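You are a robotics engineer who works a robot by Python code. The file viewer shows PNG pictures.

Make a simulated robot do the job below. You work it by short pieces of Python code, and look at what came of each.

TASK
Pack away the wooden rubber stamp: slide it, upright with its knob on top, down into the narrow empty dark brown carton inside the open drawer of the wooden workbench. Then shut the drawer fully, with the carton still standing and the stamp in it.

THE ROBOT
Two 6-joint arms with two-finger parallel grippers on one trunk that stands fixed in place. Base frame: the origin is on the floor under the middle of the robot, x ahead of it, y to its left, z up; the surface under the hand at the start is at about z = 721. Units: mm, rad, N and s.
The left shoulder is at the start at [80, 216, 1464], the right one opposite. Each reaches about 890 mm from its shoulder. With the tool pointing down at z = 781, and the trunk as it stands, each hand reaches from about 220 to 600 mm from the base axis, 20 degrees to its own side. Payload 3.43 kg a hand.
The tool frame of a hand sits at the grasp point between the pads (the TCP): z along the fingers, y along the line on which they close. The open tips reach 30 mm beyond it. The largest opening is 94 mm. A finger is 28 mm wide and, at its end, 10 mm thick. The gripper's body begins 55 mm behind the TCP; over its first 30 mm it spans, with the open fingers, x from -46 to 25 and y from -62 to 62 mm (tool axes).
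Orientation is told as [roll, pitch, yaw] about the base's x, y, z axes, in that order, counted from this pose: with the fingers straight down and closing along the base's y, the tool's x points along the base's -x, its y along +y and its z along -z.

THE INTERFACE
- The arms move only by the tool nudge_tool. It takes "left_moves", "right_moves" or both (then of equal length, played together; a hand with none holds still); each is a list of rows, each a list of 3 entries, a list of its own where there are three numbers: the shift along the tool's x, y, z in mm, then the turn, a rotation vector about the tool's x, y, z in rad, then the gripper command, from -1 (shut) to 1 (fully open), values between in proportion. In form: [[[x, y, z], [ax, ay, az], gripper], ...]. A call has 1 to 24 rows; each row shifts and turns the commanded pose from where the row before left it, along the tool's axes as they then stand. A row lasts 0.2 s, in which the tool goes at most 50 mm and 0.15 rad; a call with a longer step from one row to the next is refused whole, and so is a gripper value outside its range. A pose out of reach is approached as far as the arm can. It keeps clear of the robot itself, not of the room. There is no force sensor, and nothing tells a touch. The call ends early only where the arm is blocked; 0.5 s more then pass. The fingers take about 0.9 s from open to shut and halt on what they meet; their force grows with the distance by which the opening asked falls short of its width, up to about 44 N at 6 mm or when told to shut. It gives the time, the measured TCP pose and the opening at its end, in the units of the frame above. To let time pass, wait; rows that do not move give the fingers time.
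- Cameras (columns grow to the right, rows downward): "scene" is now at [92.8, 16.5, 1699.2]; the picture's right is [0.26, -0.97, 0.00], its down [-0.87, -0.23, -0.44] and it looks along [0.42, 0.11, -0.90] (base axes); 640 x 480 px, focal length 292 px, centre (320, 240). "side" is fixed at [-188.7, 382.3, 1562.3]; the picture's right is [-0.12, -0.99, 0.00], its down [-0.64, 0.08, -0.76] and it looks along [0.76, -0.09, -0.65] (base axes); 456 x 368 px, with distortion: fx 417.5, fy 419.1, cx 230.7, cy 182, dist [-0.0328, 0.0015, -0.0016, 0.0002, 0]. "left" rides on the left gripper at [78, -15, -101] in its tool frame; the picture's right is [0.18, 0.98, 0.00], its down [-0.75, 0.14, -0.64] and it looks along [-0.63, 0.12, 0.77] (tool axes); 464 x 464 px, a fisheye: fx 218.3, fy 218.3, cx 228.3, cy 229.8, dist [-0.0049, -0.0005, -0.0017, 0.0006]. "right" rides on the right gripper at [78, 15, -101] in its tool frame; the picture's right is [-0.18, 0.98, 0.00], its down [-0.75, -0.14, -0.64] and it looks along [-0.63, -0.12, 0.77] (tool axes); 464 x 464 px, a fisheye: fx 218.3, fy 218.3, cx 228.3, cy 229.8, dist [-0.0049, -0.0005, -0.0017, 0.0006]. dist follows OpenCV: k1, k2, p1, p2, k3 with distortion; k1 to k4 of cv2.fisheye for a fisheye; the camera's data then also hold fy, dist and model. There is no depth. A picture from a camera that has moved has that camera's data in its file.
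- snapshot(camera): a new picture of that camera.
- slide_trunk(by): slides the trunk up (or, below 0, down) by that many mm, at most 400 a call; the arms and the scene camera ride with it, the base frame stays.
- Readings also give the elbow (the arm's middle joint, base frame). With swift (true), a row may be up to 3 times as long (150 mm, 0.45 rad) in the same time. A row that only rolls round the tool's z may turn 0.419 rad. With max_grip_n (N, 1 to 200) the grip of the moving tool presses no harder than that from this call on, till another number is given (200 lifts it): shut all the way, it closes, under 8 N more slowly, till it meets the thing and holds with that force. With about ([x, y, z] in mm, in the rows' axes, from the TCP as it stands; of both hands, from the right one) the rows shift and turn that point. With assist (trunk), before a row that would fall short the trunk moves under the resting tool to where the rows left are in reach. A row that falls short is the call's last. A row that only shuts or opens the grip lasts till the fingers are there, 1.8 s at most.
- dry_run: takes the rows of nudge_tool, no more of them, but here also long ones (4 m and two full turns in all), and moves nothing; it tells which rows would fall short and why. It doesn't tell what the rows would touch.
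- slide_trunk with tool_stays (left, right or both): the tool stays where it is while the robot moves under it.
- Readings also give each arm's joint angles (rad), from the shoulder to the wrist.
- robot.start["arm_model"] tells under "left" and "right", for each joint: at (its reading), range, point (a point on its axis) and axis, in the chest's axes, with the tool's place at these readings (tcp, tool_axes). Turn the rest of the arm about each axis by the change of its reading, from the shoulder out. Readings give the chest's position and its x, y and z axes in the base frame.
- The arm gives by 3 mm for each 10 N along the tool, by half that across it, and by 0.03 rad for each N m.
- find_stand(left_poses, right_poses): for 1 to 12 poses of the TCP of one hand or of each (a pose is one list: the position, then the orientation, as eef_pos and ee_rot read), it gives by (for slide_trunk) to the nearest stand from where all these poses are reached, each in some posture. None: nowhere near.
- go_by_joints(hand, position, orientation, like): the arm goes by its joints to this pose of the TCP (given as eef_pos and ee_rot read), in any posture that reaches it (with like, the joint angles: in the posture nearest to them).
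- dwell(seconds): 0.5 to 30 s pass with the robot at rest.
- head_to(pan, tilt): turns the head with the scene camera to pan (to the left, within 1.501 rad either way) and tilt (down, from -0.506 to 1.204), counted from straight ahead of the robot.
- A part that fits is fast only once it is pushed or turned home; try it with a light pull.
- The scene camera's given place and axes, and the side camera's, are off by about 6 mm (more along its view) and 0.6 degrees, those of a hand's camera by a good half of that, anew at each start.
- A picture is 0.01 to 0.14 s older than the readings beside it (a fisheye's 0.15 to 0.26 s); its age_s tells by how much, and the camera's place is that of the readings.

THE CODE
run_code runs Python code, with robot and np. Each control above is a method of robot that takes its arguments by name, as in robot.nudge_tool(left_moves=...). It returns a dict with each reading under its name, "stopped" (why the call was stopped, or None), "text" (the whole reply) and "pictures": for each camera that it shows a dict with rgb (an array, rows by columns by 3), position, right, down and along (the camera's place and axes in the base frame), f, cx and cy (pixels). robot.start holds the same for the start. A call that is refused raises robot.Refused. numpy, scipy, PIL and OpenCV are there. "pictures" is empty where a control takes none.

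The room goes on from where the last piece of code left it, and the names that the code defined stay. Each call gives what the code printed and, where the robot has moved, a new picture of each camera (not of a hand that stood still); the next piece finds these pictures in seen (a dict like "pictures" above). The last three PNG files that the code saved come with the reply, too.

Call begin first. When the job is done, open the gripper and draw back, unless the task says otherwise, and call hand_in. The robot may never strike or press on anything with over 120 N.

Request:
begin()

```text
The code runs in /workdir/runs/start0.
time: 0.0
left_eef_pos: [684.5, 215.6, 1152.0]
left_ee_rot: [0.0, 0.001, 0.0]
left_finger_gap: 94.0
left_joint angles: [0.0, 0.866, 0.0, 1.147, 0.0, -2.011, 0.0]
left_elbow: [378.1, 217.8, 1258.8]
right_eef_pos: [604.7, 94.6, 1161.9]
right_ee_rot: [0.001, 0.0, -0.001]
right_finger_gap: 93.9
right_joint angles: [-0.534, 0.897, 0.0, 1.112, 0.0, -2.007, 0.534]
right_elbow: [343.8, -61.7, 1264.1]
trunk travel left (down, up): [-795.0, 45.0]
chest position: [1.0, 0.1, 1464.3]
chest axes: [[1.0, 0.0, -0.0003], [0.0, 1.0, -0.0001], [0.0003, 0.0001, 1.0]]
head pan, tilt: [0.258, 1.119]
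at 0 s; pictures: scene, right, left, side
```

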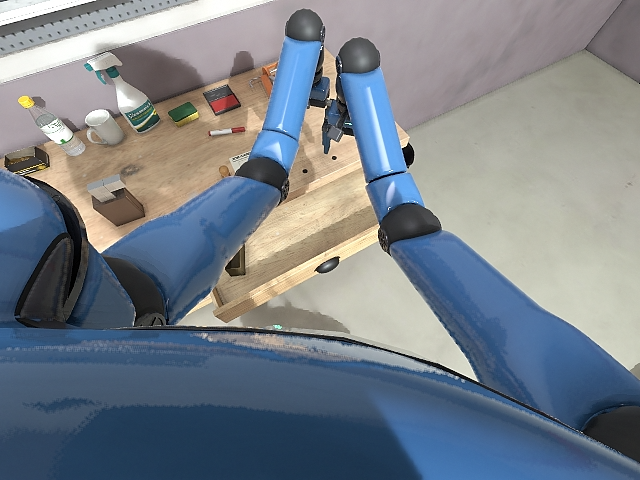

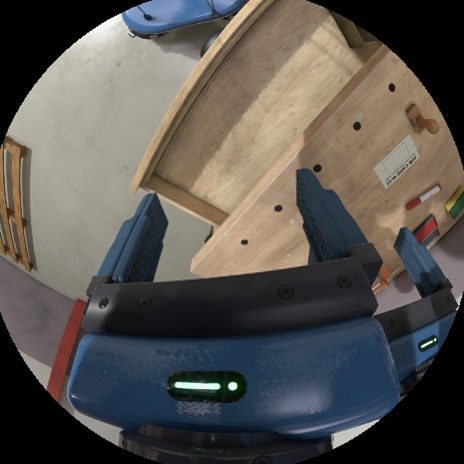

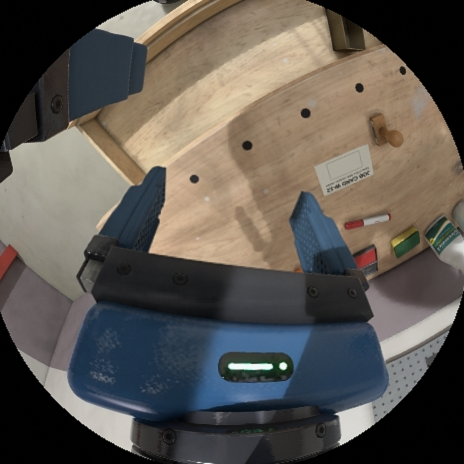

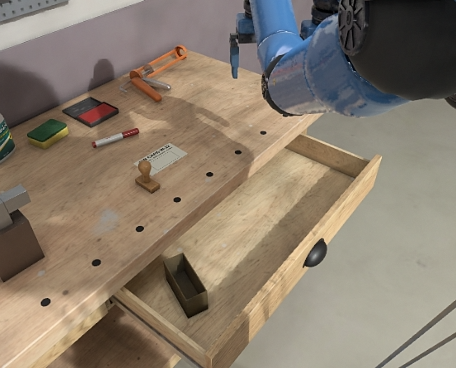

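```python
from PIL import Image
import cv2, json
s=robot.start
print(s.keys())
for k,v in s['pictures'].items():
    print(k,{a:(b if a!='rgb' else b.shape) for a,b in v.items()})
print(s['arm_model'])
def crop(p,x0,y0,x1,y1,k,name):
    im=Image.fromarray(p['rgb'][y0:y1,x0:x1]).resize(((x1-x0)*k,(y1-y0)*k),Image.BICUBIC); im.save(name)
crop(s['pictures']['side'],80,120,400,368,3,'a.png')
crop(s['pictures']['left'],300,0,464,200,5,'b.png')
```

```text
dict_keys(['stopped', 'text', 'time', 'left_eef_pos', 'left_ee_rot', 'left_finger_gap', 'left_joint angles', 'left_elbow', 'right_eef_pos', 'right_ee_rot', 'right_finger_gap', 'right_joint angles', 'right_elbow', 'trunk travel left (down, up)', 'chest position', 'chest axes', 'head pan, tilt', 'pictures', 'arm_model'])
scene {'position': array([  92.8,   16.5, 1699.2]), 'right': array([ 0.2556, -0.9668,  0.    ]), 'down': array([-0.87  , -0.23  , -0.4362]), 'along': array([ 0.4217,  0.1115, -0.8999]), 'f': 292.3, 'cx': 320.0, 'cy': 240.0, 'age_s': 0.068, 'rgb': (480, 640, 3)}
right {'position': array([ 527.9,  109.4, 1261.2]), 'right': array([ 1.832e-01,  9.831e-01, -1.000e-04]), 'down': array([ 0.7543, -0.1404,  0.6413]), 'along': array([ 0.6305, -0.1176, -0.7673]), 'f': 218.3, 'cx': 228.3, 'cy': 229.8, 'fy': 218.3, 'dist': array([-0.0049, -0.0005, -0.0017,  0.0006]), 'model': 'fisheye', 'age_s': 0.2, 'rgb': (464, 464, 3)}
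left {'position': array([ 605.9,  200.4, 1254. ]), 'right': array([-0.1835,  0.983 , -0.0015]), 'down': array([0.7529, 0.1416, 0.6427]), 'along': array([ 0.6321,  0.1167, -0.766 ]), 'f': 218.3, 'cx': 228.3, 'cy': 229.8, 'fy': 218.3, 'dist': array([-0.0049, -0.0005, -0.0017,  0.0006]), 'model': 'fisheye', 'age_s': 0.188, 'rgb': (464, 464, 3)}
side {'position': array([-188.7,  382.3, 1562.3]), 'right': array([-0.1204, -0.9927,  0.    ]), 'down': array([-0.6439,  0.0781, -0.7611]), 'along': array([ 0.7556, -0.0917, -0.6486]), 'f': 417.5, 'cx': 230.7, 'cy': 182.0, 'fy': 419.1, 'dist': array([-0.0328,  0.0015, -0.0016,  0.0002,  0.    ]), 'model': 'radial', 'age_s': 0.07, 'rgb': (368, 456, 3)}
{'left': {'at': [0.00017, 0.86481, 0.0, 1.14633, 0.00017, -2.0101, 0.00052], 'range': [[-1.8675, 1.8675], [-1.15192, 2.16421], [0.0, 0.0], [0.03491, 2.56563], [-2.86234, 2.86234], [-2.00713, 2.00713], [-3.00197, 3.00197]], 'point': [[79.5, 215.5, 102.1], [79.5, 215.5, 0.3], [162.3, 215.5, -70.3], [379.4, 215.6, -206.6], [487.1, 215.6, -196.7], [682.4, 215.6, -104.6], [682.5, 215.6, -174.6]], 'axis': [[-0.0003, -0.0001, 1.0], [0.0001, -1.0, -0.0001], [0.0, 0.0, 0.0], [0.0001, -1.0, -0.0001], [-0.9044, -0.0001, -0.4266], [0.0, -1.0, 0.0001], [-0.0015, 0.0001, 1.0]], 'slides': [False, False, False, False, False, False, False], 'tcp': [682.7, 215.6, -309.6], 'tool_axes': [[-1.0, -0.0006, -0.0015], [-0.0006, 1.0, -0.0001], [0.0015, -0.0001, -1.0]]}, 'right': {'at': [-0.53372, 0.89623, 0.0, 1.11108, -0.00017, -2.0073, 0.53372], 'range': [[-1.8675, 1.8675], [-1.15192, 2.16421], [0.0, 0.0], [0.03491, 2.56563], [-2.86234, 2.86234], [-2.00713, 2.00713], [-3.00197, 3.00197]], 'point': [[79.5, -215.8, 102.1], [79.5, -215.7, 0.2], [152.6, -172.5, -67.7], [343.2, -60.0, -197.1], [435.9, -5.2, -187.7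], [604.4, 94.4, -96.3], [604.4, 94.4, -166.3]], 'axis': [[0.0003, 0.0001, -1.0], [0.5087, -0.8609, 0.0001], [0.0, 0.0, 0.0], [0.5087, -0.8609, 0.0001], [0.7801, 0.461, 0.423], [0.5086, -0.861, 0.0003], [0.0004, -0.0001, -1.0]], 'slides': [False, False, False, False, False, False, False], 'tcp': [604.5, 94.4, -301.3], 'tool_axes': [[-1.0, 0.0001, -0.0004], [0.0001, 1.0, -0.0001], [0.0004, -0.0001, -1.0]]}}
at 0 s; pictures: a.png, b.png
```

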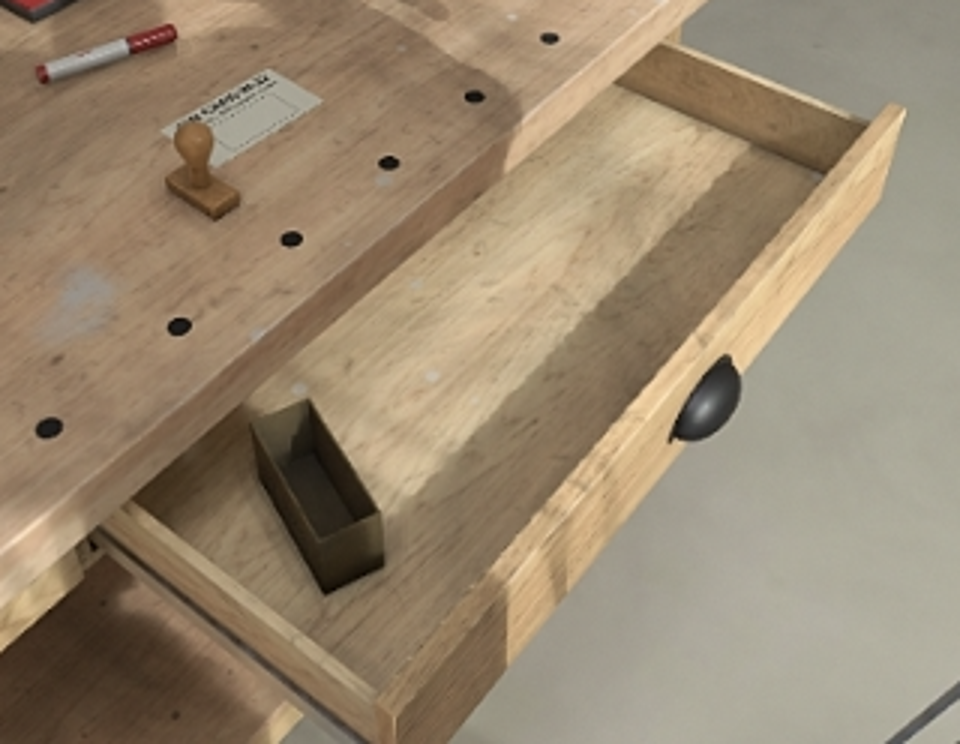

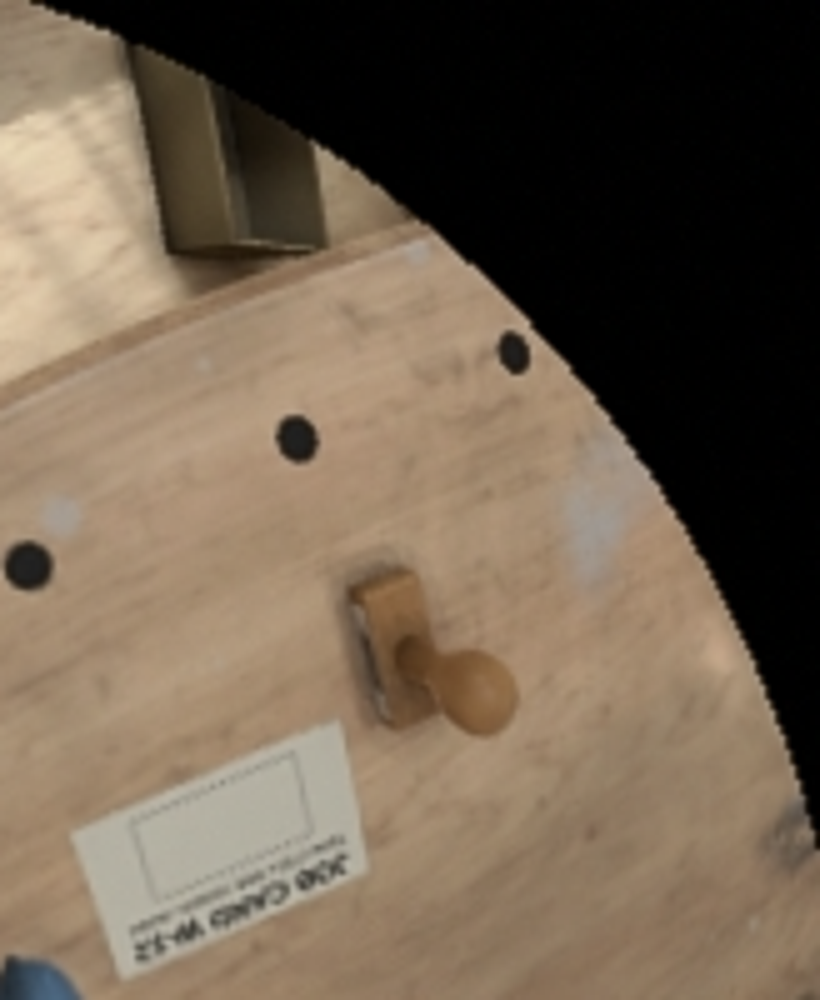

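```python
from scipy.spatial.transform import Rotation as Rot
from scipy.optimize import least_squares
def ray(p,u,v):
    f=p['f'];fy=p.get('fy',f)
    K=np.array([[f,0,p['cx']],[0,fy,p['cy']],[0,0,1.]])
    m=p.get('model')
    if m=='fisheye':
        x=(u-p['cx'])/f;y=(v-p['cy'])/fy
        td=np.hypot(x,y);t=td;k=p['dist']
        for i in range(20):
            t=td/(1+k[0]*t**2+k[1]*t**4+k[2]*t**6+k[3]*t**8)
        d=np.array([x/td*np.sin(t),y/td*np.sin(t),np.cos(t)]) if td>1e-9 else np.array([0,0,1.])
    elif m=='radial':
        q=cv2.undistortPoints(np.array([[[u,v]]],float),K,np.array(p['dist']))[0,0]
        d=np.array([q[0],q[1],1.])
    else: d=np.array([(u-p['cx'])/f,(v-p['cy'])/fy,1.])
    d=d[0]*p['right']+d[1]*p['down']+d[2]*p['along']
    return np.array(p['position'],float),d/np.linalg.norm(d)
def proj(p,X):
    X=np.atleast_2d(np.array(X,float))-p['position']
    c=np.stack([X@p['right'],X@p['down'],X@p['along']],1)
    f=p['f'];fy=p.get('fy',f);m=p.get('model')
    if m=='fisheye':
        r=np.hypot(c[:,0],c[:,1]);t=np.arctan2(r,c[:,2]);k=p['dist']
        td=t*(1+k[0]*t**2+k[1]*t**4+k[2]*t**6+k[3]*t**8)
        x=c[:,0]/r*td;y=c[:,1]/r*td
    else:
        x=c[:,0]/c[:,2];y=c[:,1]/c[:,2]
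        if m=='radial':
            k1,k2,p1,p2,k3=p['dist'];r2=x*x+y*y;g=1+k1*r2+k2*r2**2+k3*r2**3
            x,y=x*g+2*p1*x*y+p2*(r2+2*x*x),y*g+p1*(r2+2*y*y)+2*p2*x*y
    return np.stack([p['cx']+f*x,p['cy']+fy*y],1)
def onz(p,u,v,z):
    o,d=ray(p,u,v);return o+d*(z-o[2])/d[2]
def tri(obs):
    A=np.zeros((3,3));b=np.zeros(3)
    rs=[ray(*o) for o in obs]
    for o,d in rs:
        M=np.eye(3)-np.outer(d,d);A+=M;b+=M@o
    X=np.linalg.solve(A,b)
    return X,[round(float(np.linalg.norm(np.cross(X-o,d))),1) for o,d in rs]
np.set_printoptions(precision=1,suppress=True)
P0=s['pictures'];S=P0['side'];L=P0['left'];R=P0['right'];C=P0['scene']
def c2(x,y,x0,y0,k): return x0+(x+.5)/k-.5,y0+(y+.5)/k-.5
a=lambda x,y:c2(x,y,80,120,3); b=lambda x,y:c2(x,y,300,0,5)
print('knob',tri([(S,*a(194,140)),(L,*b(478,692)),(R,433,126),(C,225,171)]))
print('hole',tri([(S,*a(291,239)),(L,*b(297,438)),(R,392,87.5)]))
print('hole',tri([(S,*a(388,162)),(L,*b(29,566)),(R,357,126)]))
print('hole',tri([(S,*a(179,326)),(L,*b(513,353))]))
print('hole',tri([(S,*a(474,96)),(L,247,145.5),(R,317.5,168.5)]))
print('hole',tri([(S,*a(549,38)),(L,194,179),(R,278,208.5)]))
print('carton',tri([(S,*a(308,399)),(L,*b(232,243))]))
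print('carton',tri([(S,*a(250,420)),(L,*b(326,249))]))
```

```text
knob (array([606.7, 484.3, 947.8]), [7.9, 2.5, 4.3, 13.4])
hole (array([549. , 421. , 886.8]), [1.6, 1.1, 1.5])
hole (array([632.2, 336.3, 888.6]), [2.6, 0.5, 2.5])
hole (array([467. , 506. , 885.1]), [0.9, 0.9])
hole (array([714.9, 252.1, 890. ]), [2.1, 0.6, 2.7])
hole (array([796.4, 168.6, 891. ]), [2.6, 1.9, 3.8])
carton (array([462.6, 418.2, 795.9]), [0.3, 0.3])
carton (array([443.4, 462.2, 799.1]), [1.7, 1.7])
at 0 s; pictures: none, as the robot has not moved
```

```python
R0=np.diag([-1.,1,-1])
st=dict(s)
grip={'left':1.0,'right':1.0}
def rpy2R(r): return Rot.from_euler('xyz',r).as_matrix()@R0
def R2rpy(Rm): return Rot.from_matrix(Rm@R0).as_euler('xyz')
def pose(h): return np.array(st[h+'_eef_pos'],float),rpy2R(st[h+'_ee_rot'])
def upd(r):
    for k,v in r.items():
        if k!='pictures': st[k]=v
    return r
def plan(h,pos,rpy=None,step=30,astep=0.1,g=None,start=None):
    p0,Ra=pose(h) if start is None else start
    pos=np.array(pos,float);Rb=Ra if rpy is None else (rpy2R(rpy) if np.ndim(rpy)==1 else rpy)
    rv=Rot.from_matrix(Ra.T@Rb).as_rotvec()
    n=int(max(1,np.ceil(np.linalg.norm(pos-p0)/step),np.ceil(np.linalg.norm(rv)/astep)))
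    rows=[];Rc=Ra
    for i in range(n):
        rows.append([list(map(float,Rc.T@((pos-p0)/n))),list(map(float,rv/n)),float(grip[h] if g is None else g)])
        Rc=Rc@Rot.from_rotvec(rv/n).as_matrix()
    return rows
def show(h):
    print(h,np.array(st[h+'_eef_pos']),np.round(st[h+'_ee_rot'],3).tolist(),'gap',st[h+'_finger_gap'],'q',np.round(st[h+'_joint angles'],2).tolist(),'elbow',st[h+'_elbow'],'stopped',st['stopped'])
def move(h,pos,rpy=None,step=30,astep=0.1,**kw):
    rows=plan(h,pos,rpy,step,astep)
    for i in range(0,len(rows),24):
        r=upd(robot.nudge_tool(**{h+'_moves':rows[i:i+24]},**kw))
        if r['stopped']: print(r['text']);break
    show(h);return r
def dry(h,pos,rpy=None):
    r=robot.dry_run(**{h+'_moves':plan(h,pos,rpy,50,0.15)[:24]});print(r['text']);return r
def snap(c):
    return robot.snapshot(camera=c)['pictures'][c]
dry('right',[480,-250,1140],[0,0,-0.3])
dry('left',[590,430,1090],[0,0,0.4])
```

```text
right hand would fall short: row 1, 2, 3, 4, 5, 6, 7, 8 (row 1: joint 5 at its end (1 is at the shoulder); short by 43.0 mm and 0.035 rad; no clear posture reaches the last pose from here; it does with the tool turned by [0.244, -0.471, 0.0] rad about the base axes; with assist the robot looks for a place from which the rows are in reach)
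left hand would fall short: row 1, 2 (row 1: joint 5 at its end (1 is at the shoulder); short by 37.0 mm and 0.052 rad; another posture of the arm reaches the last pose; with assist the robot looks for a place from which the rows are in reach)
at 0 s; pictures: scene, side
```

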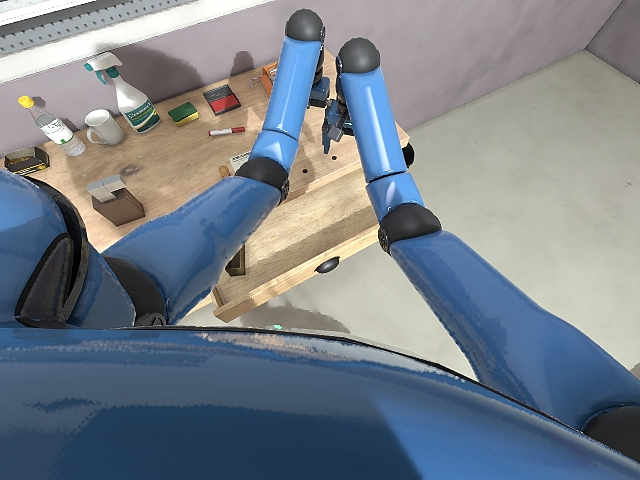

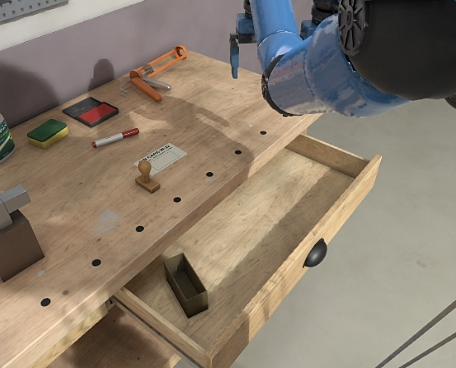

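```python
def dry2(h,wps):
    start=pose(h);rows=[]
    for pos,rpy in wps:
        rows+=plan(h,pos,rpy,100,0.4,start=start);start=(np.array(pos,float),rpy2R(rpy))
    r=robot.dry_run(**{h+'_moves':rows});print(len(rows),r['text'].split('\n')[0]);return r
dry2('right',[([610,60,1080],[0,0,0]),([560,-250,1040],[0,0,-0.3])])
dry2('left',[([690,240,1100],[0,0,0]),([600,440,1070],[0,0,0.4])])
AM=s['arm_model']
def fk(h,q,chest=None):
    m=AM[h];T=np.eye(4);pts=[]
    for i in range(7):
        ax=np.array(m['axis'][i]);pt=np.array(m['point'][i])
        pts.append(T[:3,:3]@pt+T[:3,3])
        if np.linalg.norm(ax)<.5: continue
        Rr=Rot.from_rotvec(ax/np.linalg.norm(ax)*(q[i]-m['at'][i])).as_matrix()
        Ti=np.eye(4);Ti[:3,:3]=Rr;Ti[:3,3]=pt-Rr@pt;T=T@Ti
    c=np.array(st['chest position'] if chest is None else chest)
    return T[:3,:3]@np.array(m['tcp'])+T[:3,3]+c,T[:3,:3]@np.array(m['tool_axes']).T,np.array(pts)+c
def ik(h,pos,rpy,q0=None,chest=None):
    m=AM[h];idx=[0,1,3,4,5,6];Rt=rpy2R(rpy) if np.ndim(rpy)==1 else rpy
    q0=np.array(st[h+'_joint angles'] if q0 is None else q0,float)
    lo=np.array([m['range'][i][0] for i in idx]);hi=np.array([m['range'][i][1] for i in idx])
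    def f(x):
        q=np.zeros(7);q[idx]=x;p,Rm,_=fk(h,q,chest)
        return np.r_[p-pos,300*Rot.from_matrix(Rt.T@Rm).as_rotvec()]
    r=least_squares(f,np.clip(q0[idx],lo+1e-3,hi-1e-3),bounds=(lo,hi))
    q=np.zeros(7);q[idx]=r.x
    return np.round(q,2).tolist(),round(float(np.linalg.norm(r.fun)),1),fk(h,q,chest)[2][3]
for pos,rpy in [([607,484,970],[0,0,.4]),([400,420,820],[0,0,.4]),([400,420,1000],[0,0,.4]),([400,420,950],[0,0,2.0]),([400,420,950],[0,0,-1.2])]:
    print(pos,rpy,ik('left',np.array(pos),rpy))
```

```text
5 every row is in reach
4 every row is in reach
[607, 484, 970] [0, 0, 0.4] ([0.47, 0.75, 0.0, 0.77, -0.0, -1.53, -0.07], 0.0, array([ 325.8,  340.7, 1226. ]))
[400, 420, 820] [0, 0, 0.4] ([0.57, 0.09, 0.0, 1.33, -0.0, -1.43, -0.17], 0.0, array([ 139.7,  253.5, 1107.1]))
[400, 420, 1000] [0, 0, 0.4] ([0.57, 0.1, 0.0, 1.89, -0.0, -2.0, -0.17], 0.0, array([ 143.4,  255.8, 1108. ]))
[400, 420, 950] [0, 0, 2.0] ([0.57, 0.07, 0.0, 1.77, -0.0, -1.84, 1.43], 0.0, array([ 133.9,  249.8, 1105.8]))
[400, 420, 950] [0, 0, -1.2] ([0.57, 0.07, 0.0, 1.77, -0.0, -1.84, -1.77], 0.0, array([ 133.9,  249.8, 1105.8]))
at 0 s; pictures: scene, side
```

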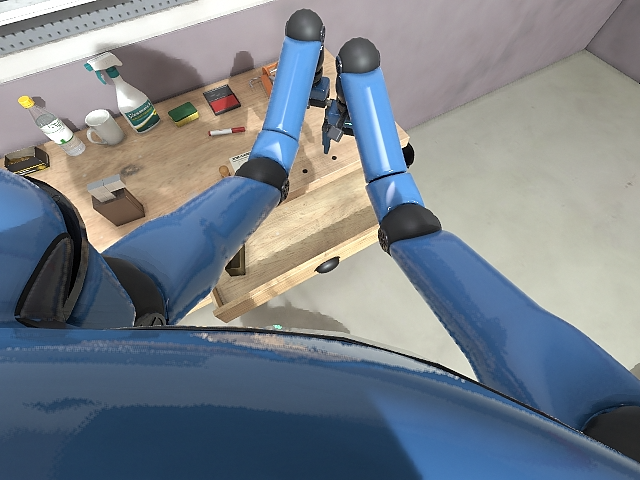

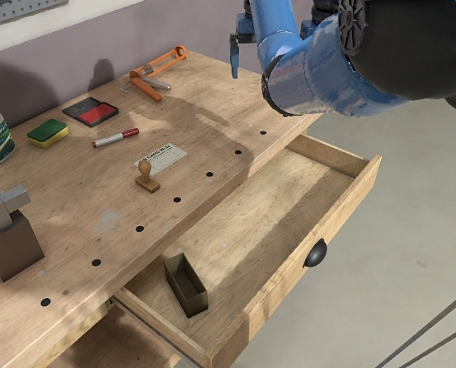

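```python
move('right',[610,60,1080],[0,0,0]);move('right',[560,-250,1040],[0,0,-0.3])
move('left',[690,240,1100],[0,0,0]);r=move('left',[600,440,1070],[0,0,0.4])
print(r['text'])
P1={c:snap(c) for c in ['left','scene','side']}
```

```text
right [ 610.7   58.5 1079.1] [0.001, 0.001, -0.001] gap 93.9 q [-0.48, 0.78, 0.0, 1.07, 0.0, -1.85, 0.48] elbow [331.3, -86.4, 1233.3] stopped None
right [ 562.3 -248.7 1040. ] [0.0, -0.002, -0.298] gap 93.9 q [0.07, 0.41, 0.0, 1.59, 0.0, -2.0, 0.23] elbow [258.2, -228.7, 1146.5] stopped None
left [ 687.3  241.7 1102. ] [0.0, 0.001, 0.0] gap 94.0 q [0.04, 0.84, 0.0, 1.03, 0.0, -1.87, -0.04] elbow [373.2, 228.7, 1247.4] stopped None
left [ 601.3  439.6 1068.7] [-0.002, -0.001, 0.399] gap 94.0 q [0.41, 0.67, 0.0, 1.23, 0.0, -1.91, -0.01] elbow [314.0, 314.5, 1204.4] stopped None
time: 7.2
left_eef_pos: [601.3, 439.6, 1068.7]
left_ee_rot: [-0.002, -0.001, 0.399]
left_finger_gap: 94.0
left_joint angles: [0.407, 0.674, 0.0, 1.234, 0.003, -1.906, -0.009]
left_elbow: [314.0, 314.5, 1204.4]
right_eef_pos: [562.2, -248.6, 1039.9]
right_ee_rot: [0.0, -0.002, -0.298]
right_finger_gap: 93.9
right_joint angles: [0.068, 0.408, 0.0, 1.593, 0.0, -2.002, 0.23]
right_elbow: [258.2, -228.7, 1146.5]
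left joints allow a turn about the tool's z of: [2.967, -2.967]
trunk travel left (down, up): [-795.0, 45.0]
chest position: [1.0, -0.2, 1464.3]
chest axes: [[1.0, 0.0, -0.0003], [0.0, 1.0, 0.0002], [0.0003, -0.0002, 1.0]]
head pan, tilt: [0.258, 1.119]
at 7 s; pictures: scene, right, left, side
```

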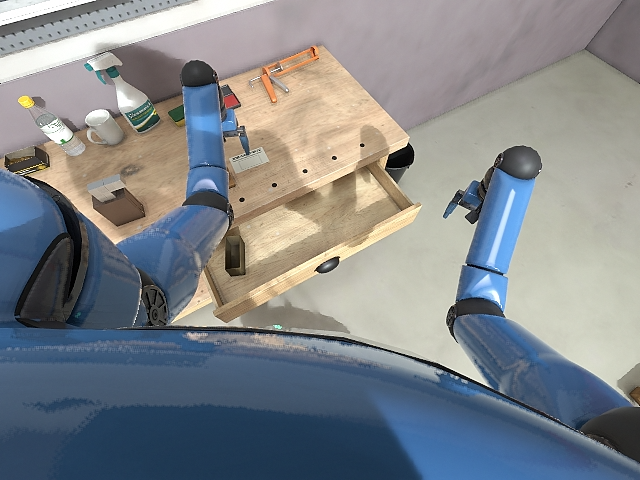

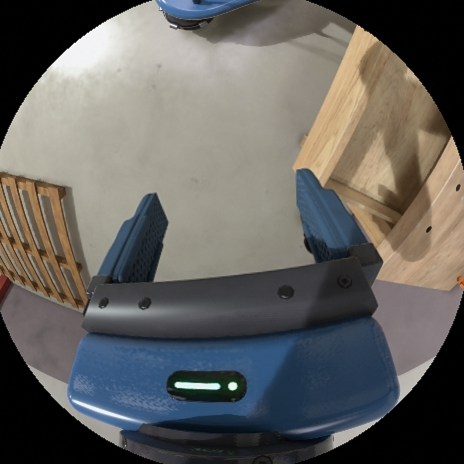

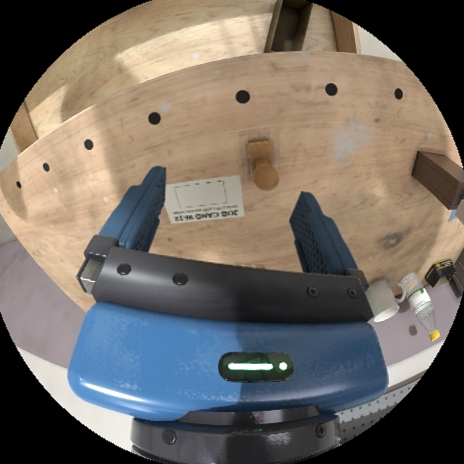

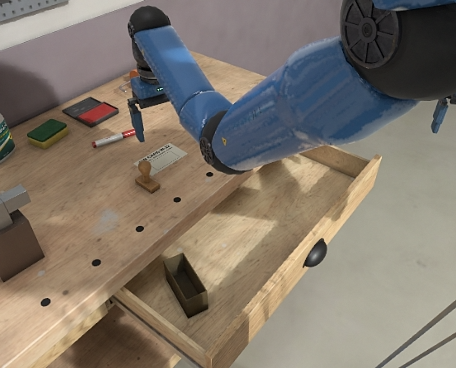

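```python
V=[]
def keep(p=None):
    p=snap('left') if p is None else p
    p=dict(p);p['tcp'],p['Rt']=pose('left');V.append(p);return p
L0=dict(L);L0['tcp']=np.array(s['left_eef_pos']);L0['Rt']=rpy2R(s['left_ee_rot']);V.append(L0)
keep(P1['left'])
for pos,rpy in [([590,480,1025],[0,0,0.4]),([600,440,1025],[0,0,1.5]),([570,520,1025],[0,0,-0.9])]:
    move('left',pos,rpy);robot.dwell(seconds=0.5);keep()
Image.fromarray(np.hstack([v['rgb'] for v in V[2:5]])).save('a.png')
```

```text
left [ 592.5  481.1 1025.5] [-0.002, -0.001, 0.399] gap 94.0 q [0.48, 0.68, 0.0, 1.09, 0.0, -1.77, -0.08] elbow [308.5, 333.8, 1203.4] stopped None
left [ 597.8  437.9 1024.3] [0.004, -0.003, 1.505] gap 94.0 q [0.4, 0.64, 0.0, 1.16, -0.0, -1.8, 1.1] elbow [304.2, 309.9, 1195.4] stopped None
left [ 569.3  519.4 1025.8] [0.008, -0.003, -0.898] gap 94.0 q [0.56, 0.68, 0.0, 1.09, 0.0, -1.76, -1.46] elbow [299.9, 354.1, 1206.3] stopped None
at 18 s; pictures: scene, left, side, a.png
```

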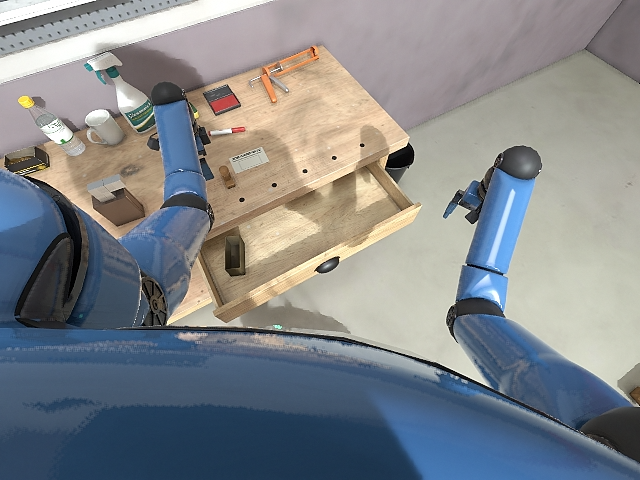

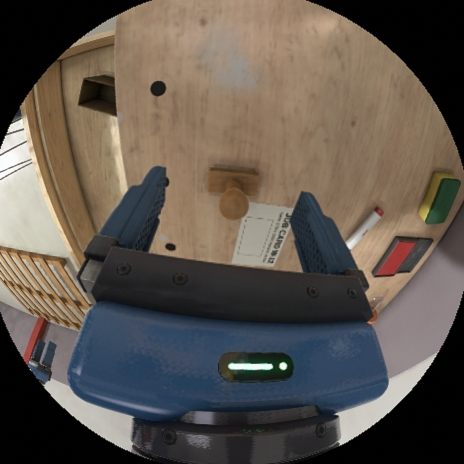

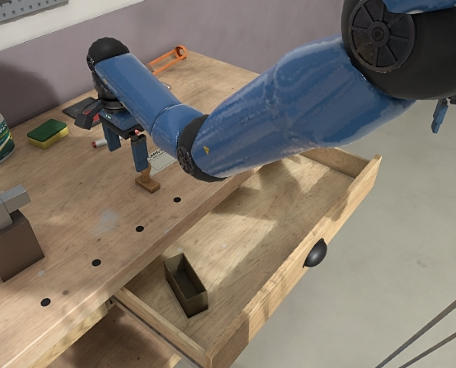

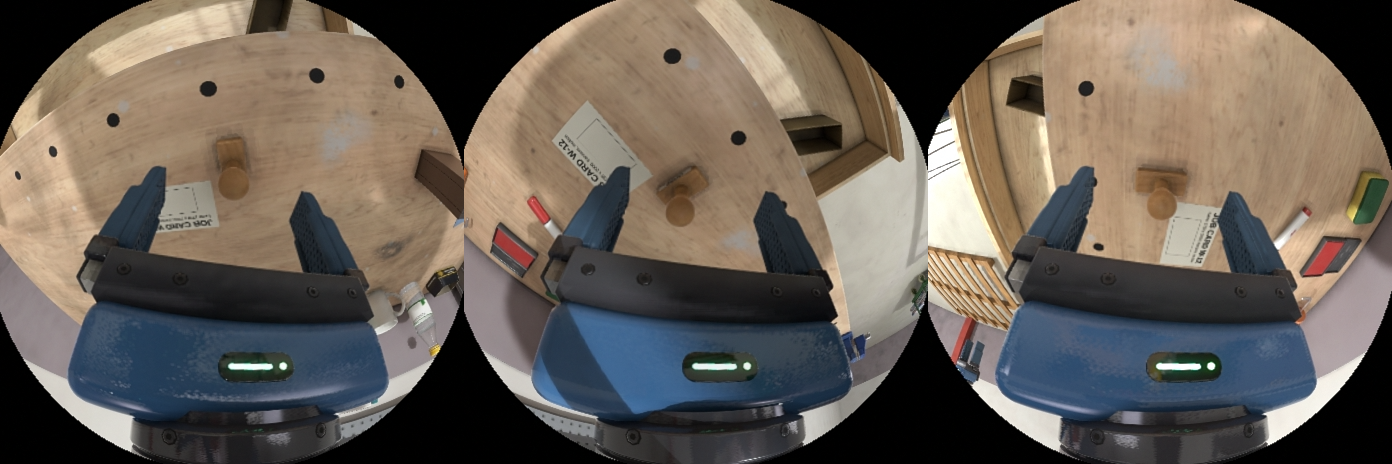

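```python
move('left',[550,470,1030],[0,0,0.0])
for pos,rpy in [([490,440,1000],[0,0,0.4]),([420,420,940],[0,0,0.4]),([400,400,940],[0,0,1.9]),([420,420,940],[0,0,-1.1])]:
    move('left',pos,rpy);robot.dwell(seconds=0.5);keep()
Image.fromarray(np.vstack([np.hstack([v['rgb'] for v in V[5:7]]),np.hstack([v['rgb'] for v in V[7:9]])])).save('a.png')
```

```text
left [ 551.3  469.7 1030.2] [-0.001, 0.004, -0.004] gap 94.0 q [0.5, 0.55, 0.0, 1.32, -0.0, -1.88, -0.5] elbow [275.2, 319.6, 1173.3] stopped None
left [ 489.6  441.7 1000.5] [0.002, -0.005, 0.399] gap 94.0 q [0.5, 0.34, 0.0, 1.57, -0.0, -1.91, -0.1] elbow [216.6, 290.2, 1135.2] stopped None
left [421.1 418.4 940.5] [-0.006, 0.005, 0.398] gap 94.0 q [0.54, 0.12, 0.0, 1.68, 0.0, -1.81, -0.14] elbow [148.6, 256.2, 1111.1] stopped None
left [399.  400.2 940.3] [0.004, 0.002, 1.905] gap 94.0 q [0.52, 0.04, 0.0, 1.78, 0.0, -1.82, 1.38] elbow [123.2, 240.5, 1104.5] stopped None
left [419.6 421.2 938.9] [0.003, 0.002, -1.1] gap 94.0 q [0.55, 0.12, 0.0, 1.69, 0.0, -1.8, -1.64] elbow [145.7, 256.8, 1111.2] stopped None
at 36 s; pictures: scene, left, side, a.png
```

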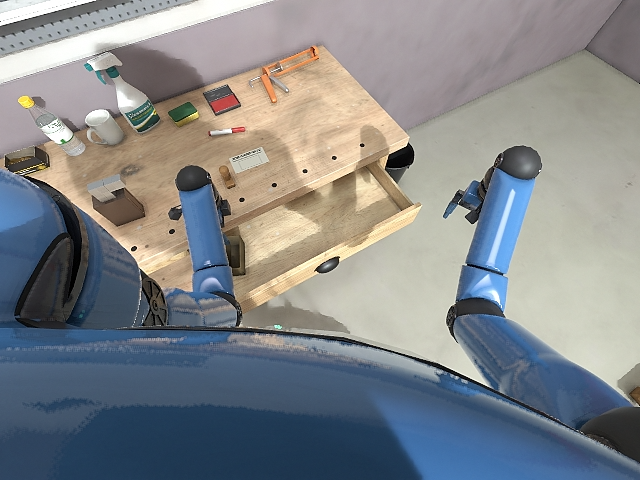

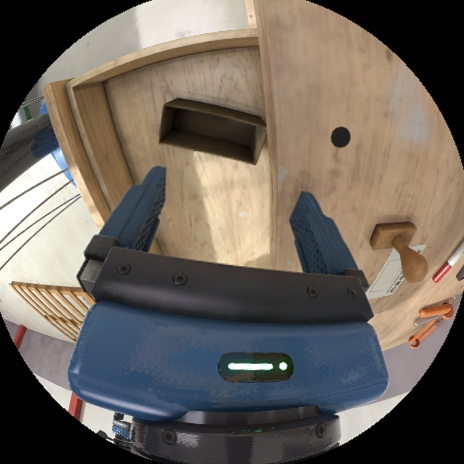

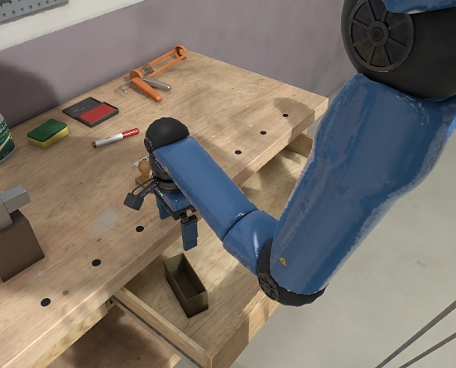

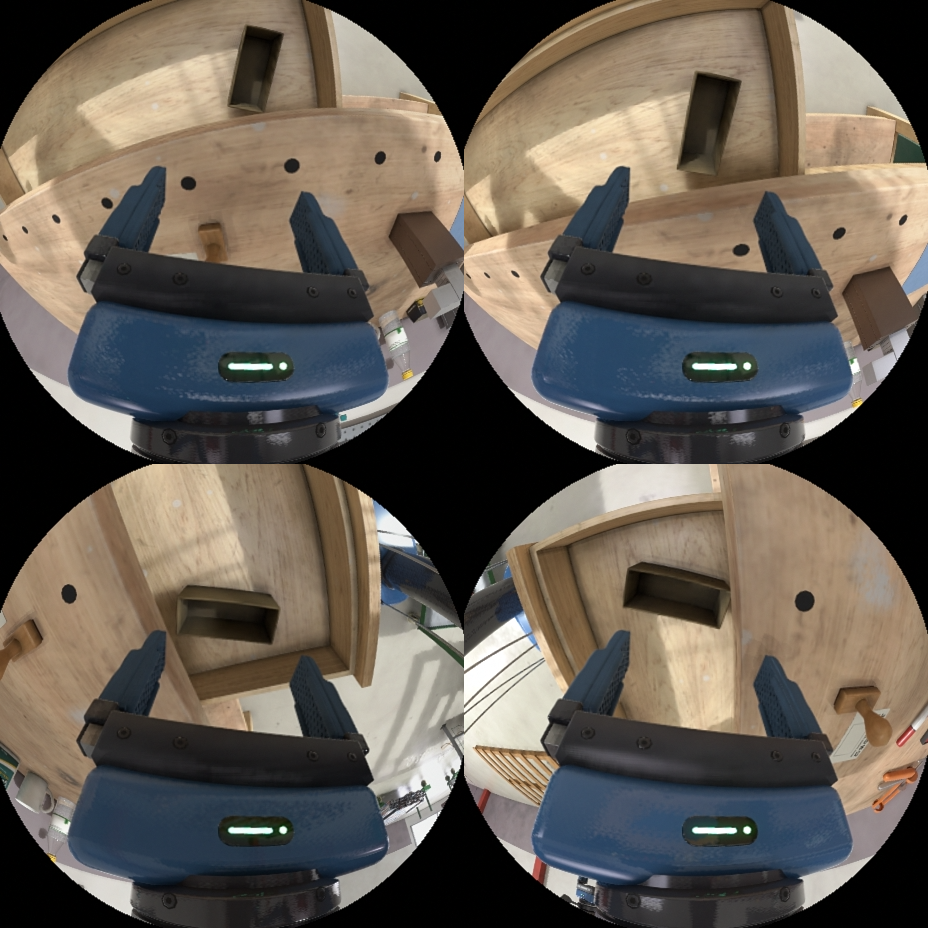

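```python
H0=np.array([[549,421,887]])+np.arange(-2,5)[:,None]*np.array([82.5,-84.3,0])
def hole_det(p,X):
    u,v=proj(p,X)[0]
    if not(8<u<p['rgb'].shape[1]-8 and 8<v<p['rgb'].shape[0]-8): return None
    g=p['rgb'].astype(float).mean(2)
    x0,y0=max(int(u)-20,0),max(int(v)-20,0);w=g[y0:y0+41,x0:x0+41]
    n,lab,stats,cen=cv2.connectedComponentsWithStats((w<75).astype(np.uint8))
    best=None
    for i in range(1,n):
        x,y,ww,hh,ar=stats[i]
        if x==0 or y==0 or x+ww>=w.shape[1] or y+hh>=w.shape[0] or ar<15: continue
        if ar<0.6*ww*hh: continue
        m=cv2.dilate((lab==i).astype(np.uint8),np.ones((3,3),np.uint8))>0
        ring=(cv2.dilate(m.astype(np.uint8),np.ones((5,5),np.uint8))>0)&~m
        bg=np.median(w[ring]);fg=np.median(w[lab==i])
        if bg<95 or np.percentile(w[ring],8)<85: continue
        wt=np.clip((bg-w)/(bg-fg),0,1)*m
        yy,xx=np.mgrid[:w.shape[0],:w.shape[1]]
        c=np.array([x0+(wt*xx).sum()/wt.sum(),y0+(wt*yy).sum()/wt.sum()])
        if np.hypot(*(c-[u,v]))<10: best=c
    return best
obs=[]
for i,p in enumerate(V):
    for j,X in enumerate(H0):
        c=hole_det(p,X)
        if c is not None: obs.append((i,j,c))
    print(i,[(j,(c-proj(p,H0[j])[0]).round(1).tolist()) for ii,j,c in obs if ii==i])
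    Rc=np.stack([p['right'],p['down'],p['along']],1)
    print('   ',p['Rt'].T@(p['position']-p['tcp']),np.round(Rot.from_matrix(p['Rt'].T@Rc).as_rotvec(),4).tolist())
def crops(lst,k,name):
    ims=[np.array(Image.fromarray(p['rgb'][y0:y0+h,x0:x0+w]).resize((w*k,h*k),Image.BICUBIC)) for p,x0,y0,w,h in lst]
    im=np.hstack(ims);Image.fromarray(im).save(name)
def gam(p,g=0.55):
    q=dict(p);q['rgb']=(255*(p['rgb']/255.)**g).astype(np.uint8);return q
crops([(gam(V[5]),215,10,80,120),(gam(V[6]),205,62,80,120)],8,'a.png')
crops([(gam(V[7]),165,110,130,80)],8,'b.png')
crops([(gam(V[8]),148,90,130,80)],8,'c.png')
```

```text
0 [(1, [-0.7, -0.1]), (2, [-0.7, 0.3]), (3, [-0.4, 0.5]), (4, [-0.1, 0.7]), (5, [0.9, 0.5])]
    [  78.7  -15.2 -101.9] [-0.5805, -0.4845, 1.325]
1 [(0, [0.9, -1.7]), (1, [1.5, -1.3]), (2, [2.8, -1.1]), (3, [3.7, -1.1]), (4, [3.8, -1.1]), (5, [3.7, -0.9]), (6, [3.2, -0.7])]
    [  78.4  -14.2 -100.8] [-0.5798, -0.484, 1.3251]
2 [(0, [0.4, -1.1]), (1, [2.2, -0.3]), (2, [5.1, -0.4]), (3, [6.0, -1.0]), (4, [5.3, -1.0]), (5, [4.7, -0.8])]
    [ 79.3 -14.3 -99.7] [-0.579, -0.4824, 1.3255]
3 [(2, [0.9, -1.0]), (3, [1.6, 0.8])]
    [  77.5  -14.2 -101.9] [-0.5788, -0.4839, 1.3264]
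4 [(1, [5.7, -4.5]), (3, [4.3, -4.5])]
    [  77.9  -12.3 -101.1] [-0.5787, -0.4804, 1.3252]
5 [(0, [-0.6, -3.3]), (1, [0.8, -3.3]), (2, [3.4, -3.2]), (3, [4.2, -2.9])]
    [ 75.1 -15.4 -99.6] [-0.5773, -0.4802, 1.3269]
6 [(0, [1.5, -6.5]), (1, [2.9, -6.9])]
    [  76.5  -14.  -100.2] [-0.5794, -0.4801, 1.3252]
7 [(2, [8.2, -3.5])]
    [  76.9  -14.1 -100. ] [-0.5816, -0.4842, 1.328]
8 [(1, [-1.4, -6.8])]
    [  77.8  -13.9 -100.7] [-0.5808, -0.4818, 1.322]
at 36 s; pictures: a.png, b.png, c.png
```

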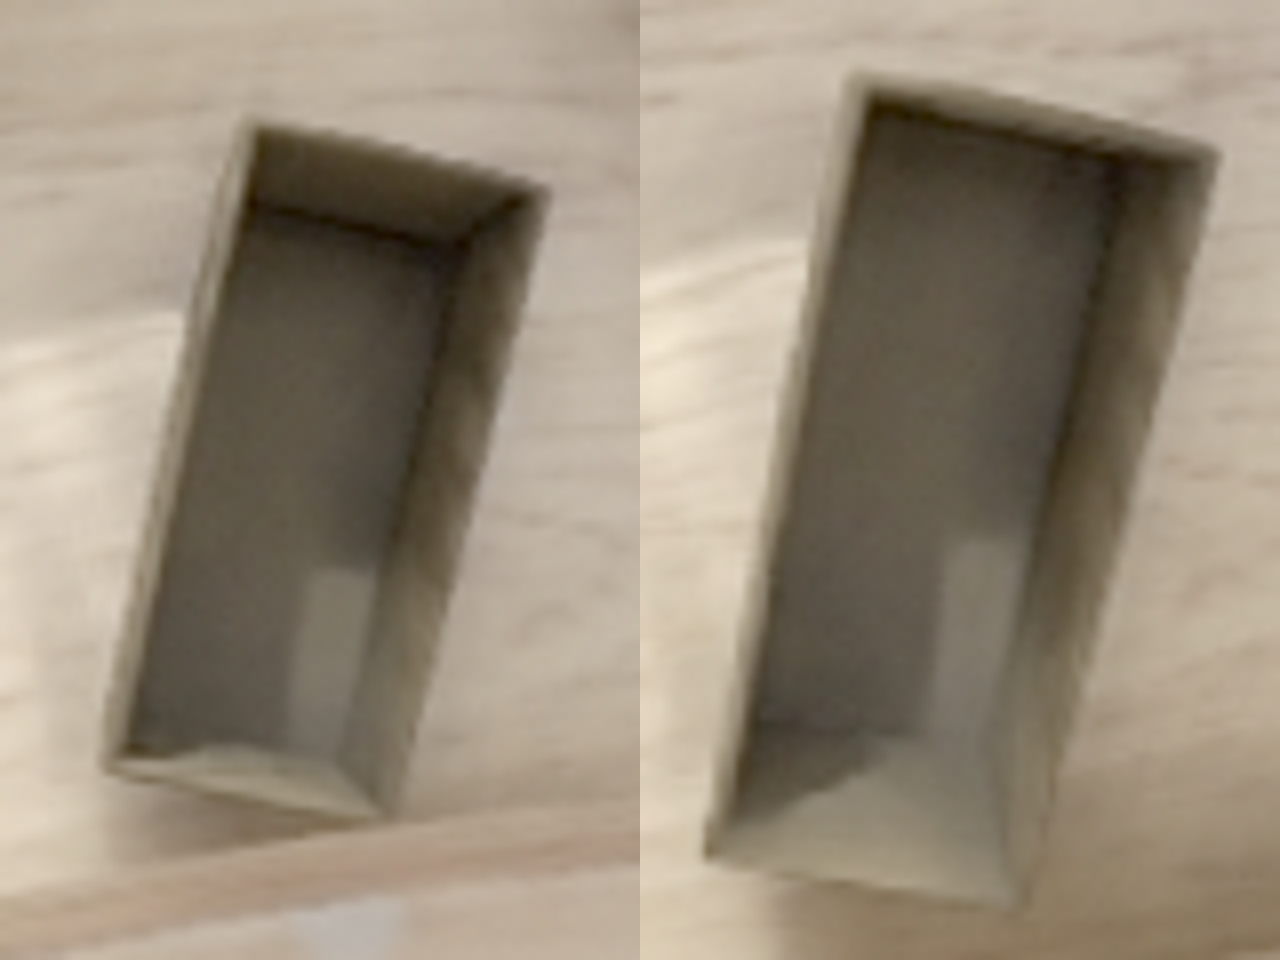

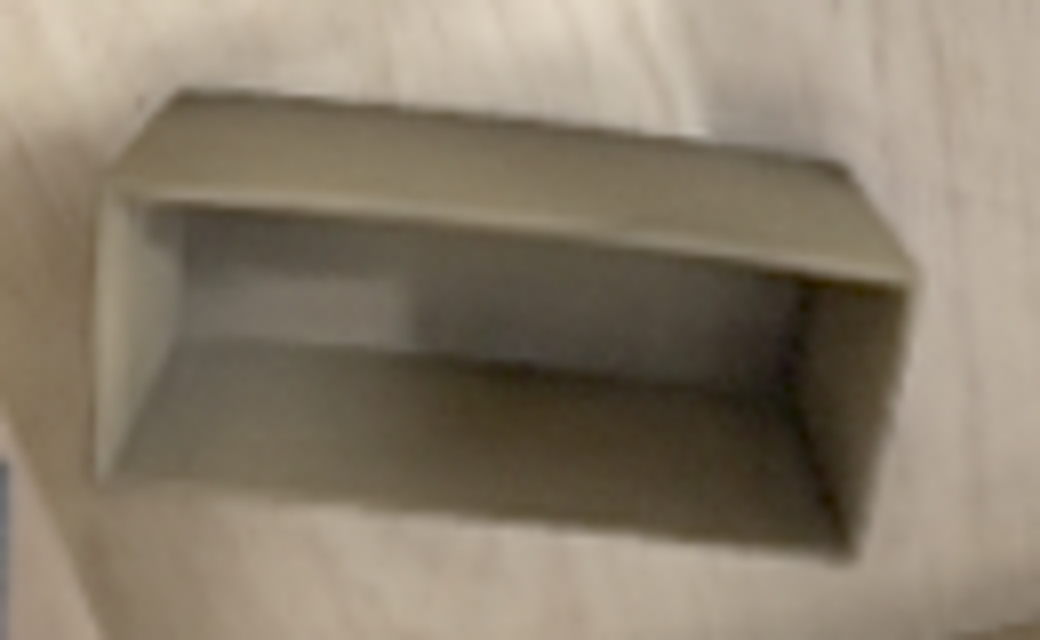

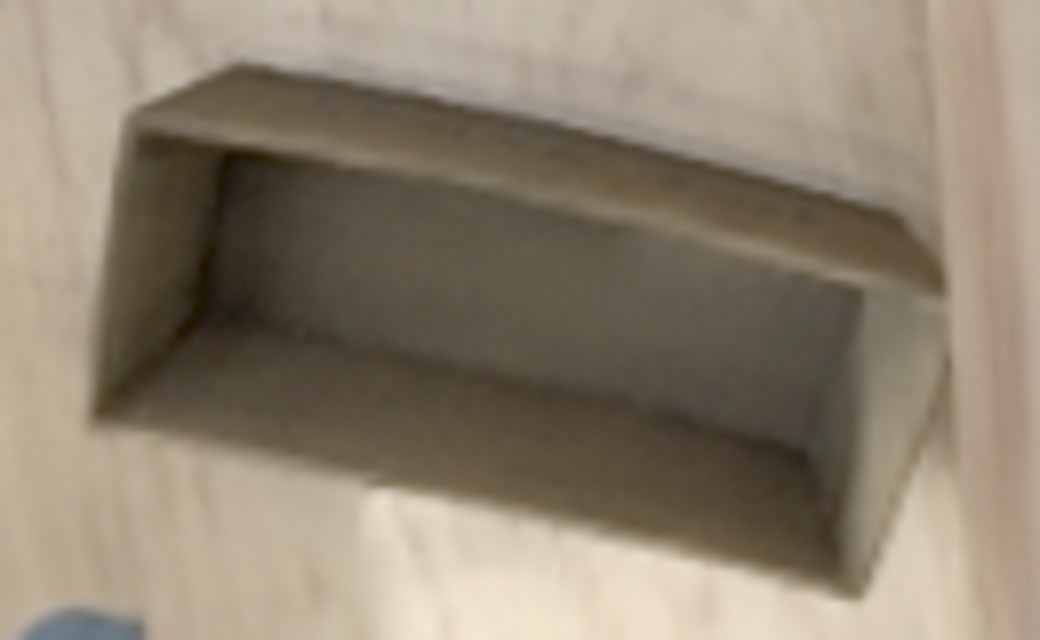

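```python
def cc(x,y,x0,y0,k=8): return np.array(c2(x,y,x0,y0,k))
cobs=[(5,'A',cc(245,118,215,10)),(5,'B',cc(552,188,215,10)),(5,'D',cc(102,770,215,10)),
(6,'A',cc(210,72,205,62)),(6,'B',cc(582,152,205,62)),(6,'C',cc(385,910,205,62)),(6,'D',cc(62,857,205,62)),
(7,'D',cc(106,183,165,110)),(7,'A',cc(920,270,165,110)),(7,'B',cc(855,562,165,110)),(7,'C',cc(95,485,165,110)),(7,'d',cc(180,90,165,110)),(7,'a',cc(843,162,165,110)),
(8,'B',cc(130,118,148,90)),(8,'D',cc(863,600,148,90)),(8,'A',cc(88,418,148,90)),(8,'b',cc(240,63,148,90)),(8,'c',cc(900,212,148,90))]
def boxpts(b):
    cx,cy,yaw,Ln,W,zt,zb=b;u=np.array([np.cos(yaw),np.sin(yaw),0]);w=np.array([-u[1],u[0],0]);d={}
    for n,(i,j) in dict(A=(-1,-1),B=(-1,1),C=(1,1),D=(1,-1)).items():
        q=np.array([cx,cy,0])+i*u*Ln/2+j*w*W/2
        d[n]=q+[0,0,zt];d[n.lower()]=q+[0,0,zb]
    return d
def corr(p,he,dv=None):
    Rc=np.stack([p['right'],p['down'],p['along']],1)
    pos=p['position']+Rc@he[:3];Rc=Rc@Rot.from_rotvec(he[3:6]).as_matrix()
    if dv is not None:
        dR=Rot.from_rotvec(dv[3:]).as_matrix();t=p['tcp']
        pos=t+dv[:3]+dR@(pos-t);Rc=dR@Rc
    q=dict(p);q['position']=pos;q['right'],q['down'],q['along']=Rc.T;return q
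def holes(h): return np.array([h[0],h[1],h[2]])+np.arange(-2,5)[:,None]*h[4]*np.array([np.cos(h[3]),np.sin(h[3]),0])
def res(x):
    he=x[:6];h=x[6:11];b=x[11:18];dv=x[18:].reshape(-1,6)
    Q=[corr(p,he,d) for p,d in zip(V,dv)];Hh=holes(h);B=boxpts(b);r=[]
    for i,j,c in obs: r+=list((proj(Q[i],Hh[j])[0]-c)/0.25)
    for i,n,c in cobs: r+=list((proj(Q[i],B[n])[0]-c)/0.5)
    r+=list(he[:3]/3)+list(he[3:]/0.006)+list((dv[:,:3]/0.8).ravel())+list((dv[:,3:]/0.002).ravel())
    return np.array(r)
x0=np.r_[np.zeros(6),549,421,887,-.796,118,400,415,.42,120,48,797,721,np.zeros(6*len(V))]
sol=least_squares(res,x0,x_scale='jac');x=sol.x
he=x[:6];print('he',he[:3],np.round(he[3:],4).tolist());print('holes',np.round(x[6:11],3).tolist());print('box',np.round(x[11:18],3).tolist());print(x[18:].reshape(-1,6)*[1,1,1,1000,1000,1000]);print(np.sqrt(np.mean(sol.fun**2)),np.abs(sol.fun).max())
print(np.sqrt(np.diag(np.linalg.inv(sol.jac.T@sol.jac)))[:18].round(3).tolist())
Q=[corr(p,he,d) for p,d in zip(V,x[18:].reshape(-1,6))];box=x[11:18].copy();hl=x[6:11].copy()
crops([(V[1],235,125,60,80),(V[2],205,128,60,80)],10,'a.png')
crops([(V[3],182,155,70,80),(V[4],200,155,70,80)],9,'b.png')
crops([(V[8],360,210,80,90),(V[7],0,140,60,90)],9,'c.png')
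```

```text
he [-1.8 -0.1 -0.1] [-0.0029, -0.0028, -0.004]
holes [549.534, 422.155, 877.3, -0.787, 120.186]
box [394.497, 417.66, 0.402, 122.872, 50.669, 787.058, 716.781]
[[-0.2  0.6 -0.1  0.8  0.2  1.2]
 [ 0.8  0.4 -0.4  0.5 -1.2 -0.4]
 [ 0.6 -0.4  0.3 -0.2 -0.2 -1.5]
 [ 0.6 -0.5 -0.3 -0.4 -0.6  0.2]
 [ 0.2 -0.6  0.2 -0.5 -0.   0.7]
 [-1.6  0.5  0.7  0.5  1.1  0.6]
 [-0.3  0.3 -0.4 -0.1  0.2 -0.1]
 [ 0.4  0.1 -0.3 -0.1 -0.4 -0.2]
 [-0.4 -0.5  0.4 -0.6  0.4 -0.3]]
0.5205912784311333 2.578614990051733
[0.561, 1.992, 2.34, 0.002, 0.002, 0.002, 0.408, 0.401, 3.072, 0.002, 0.267, 0.525, 0.518, 0.004, 0.687, 0.414, 3.34, 3.895]
at 36 s; pictures: a.png, b.png, c.png
```

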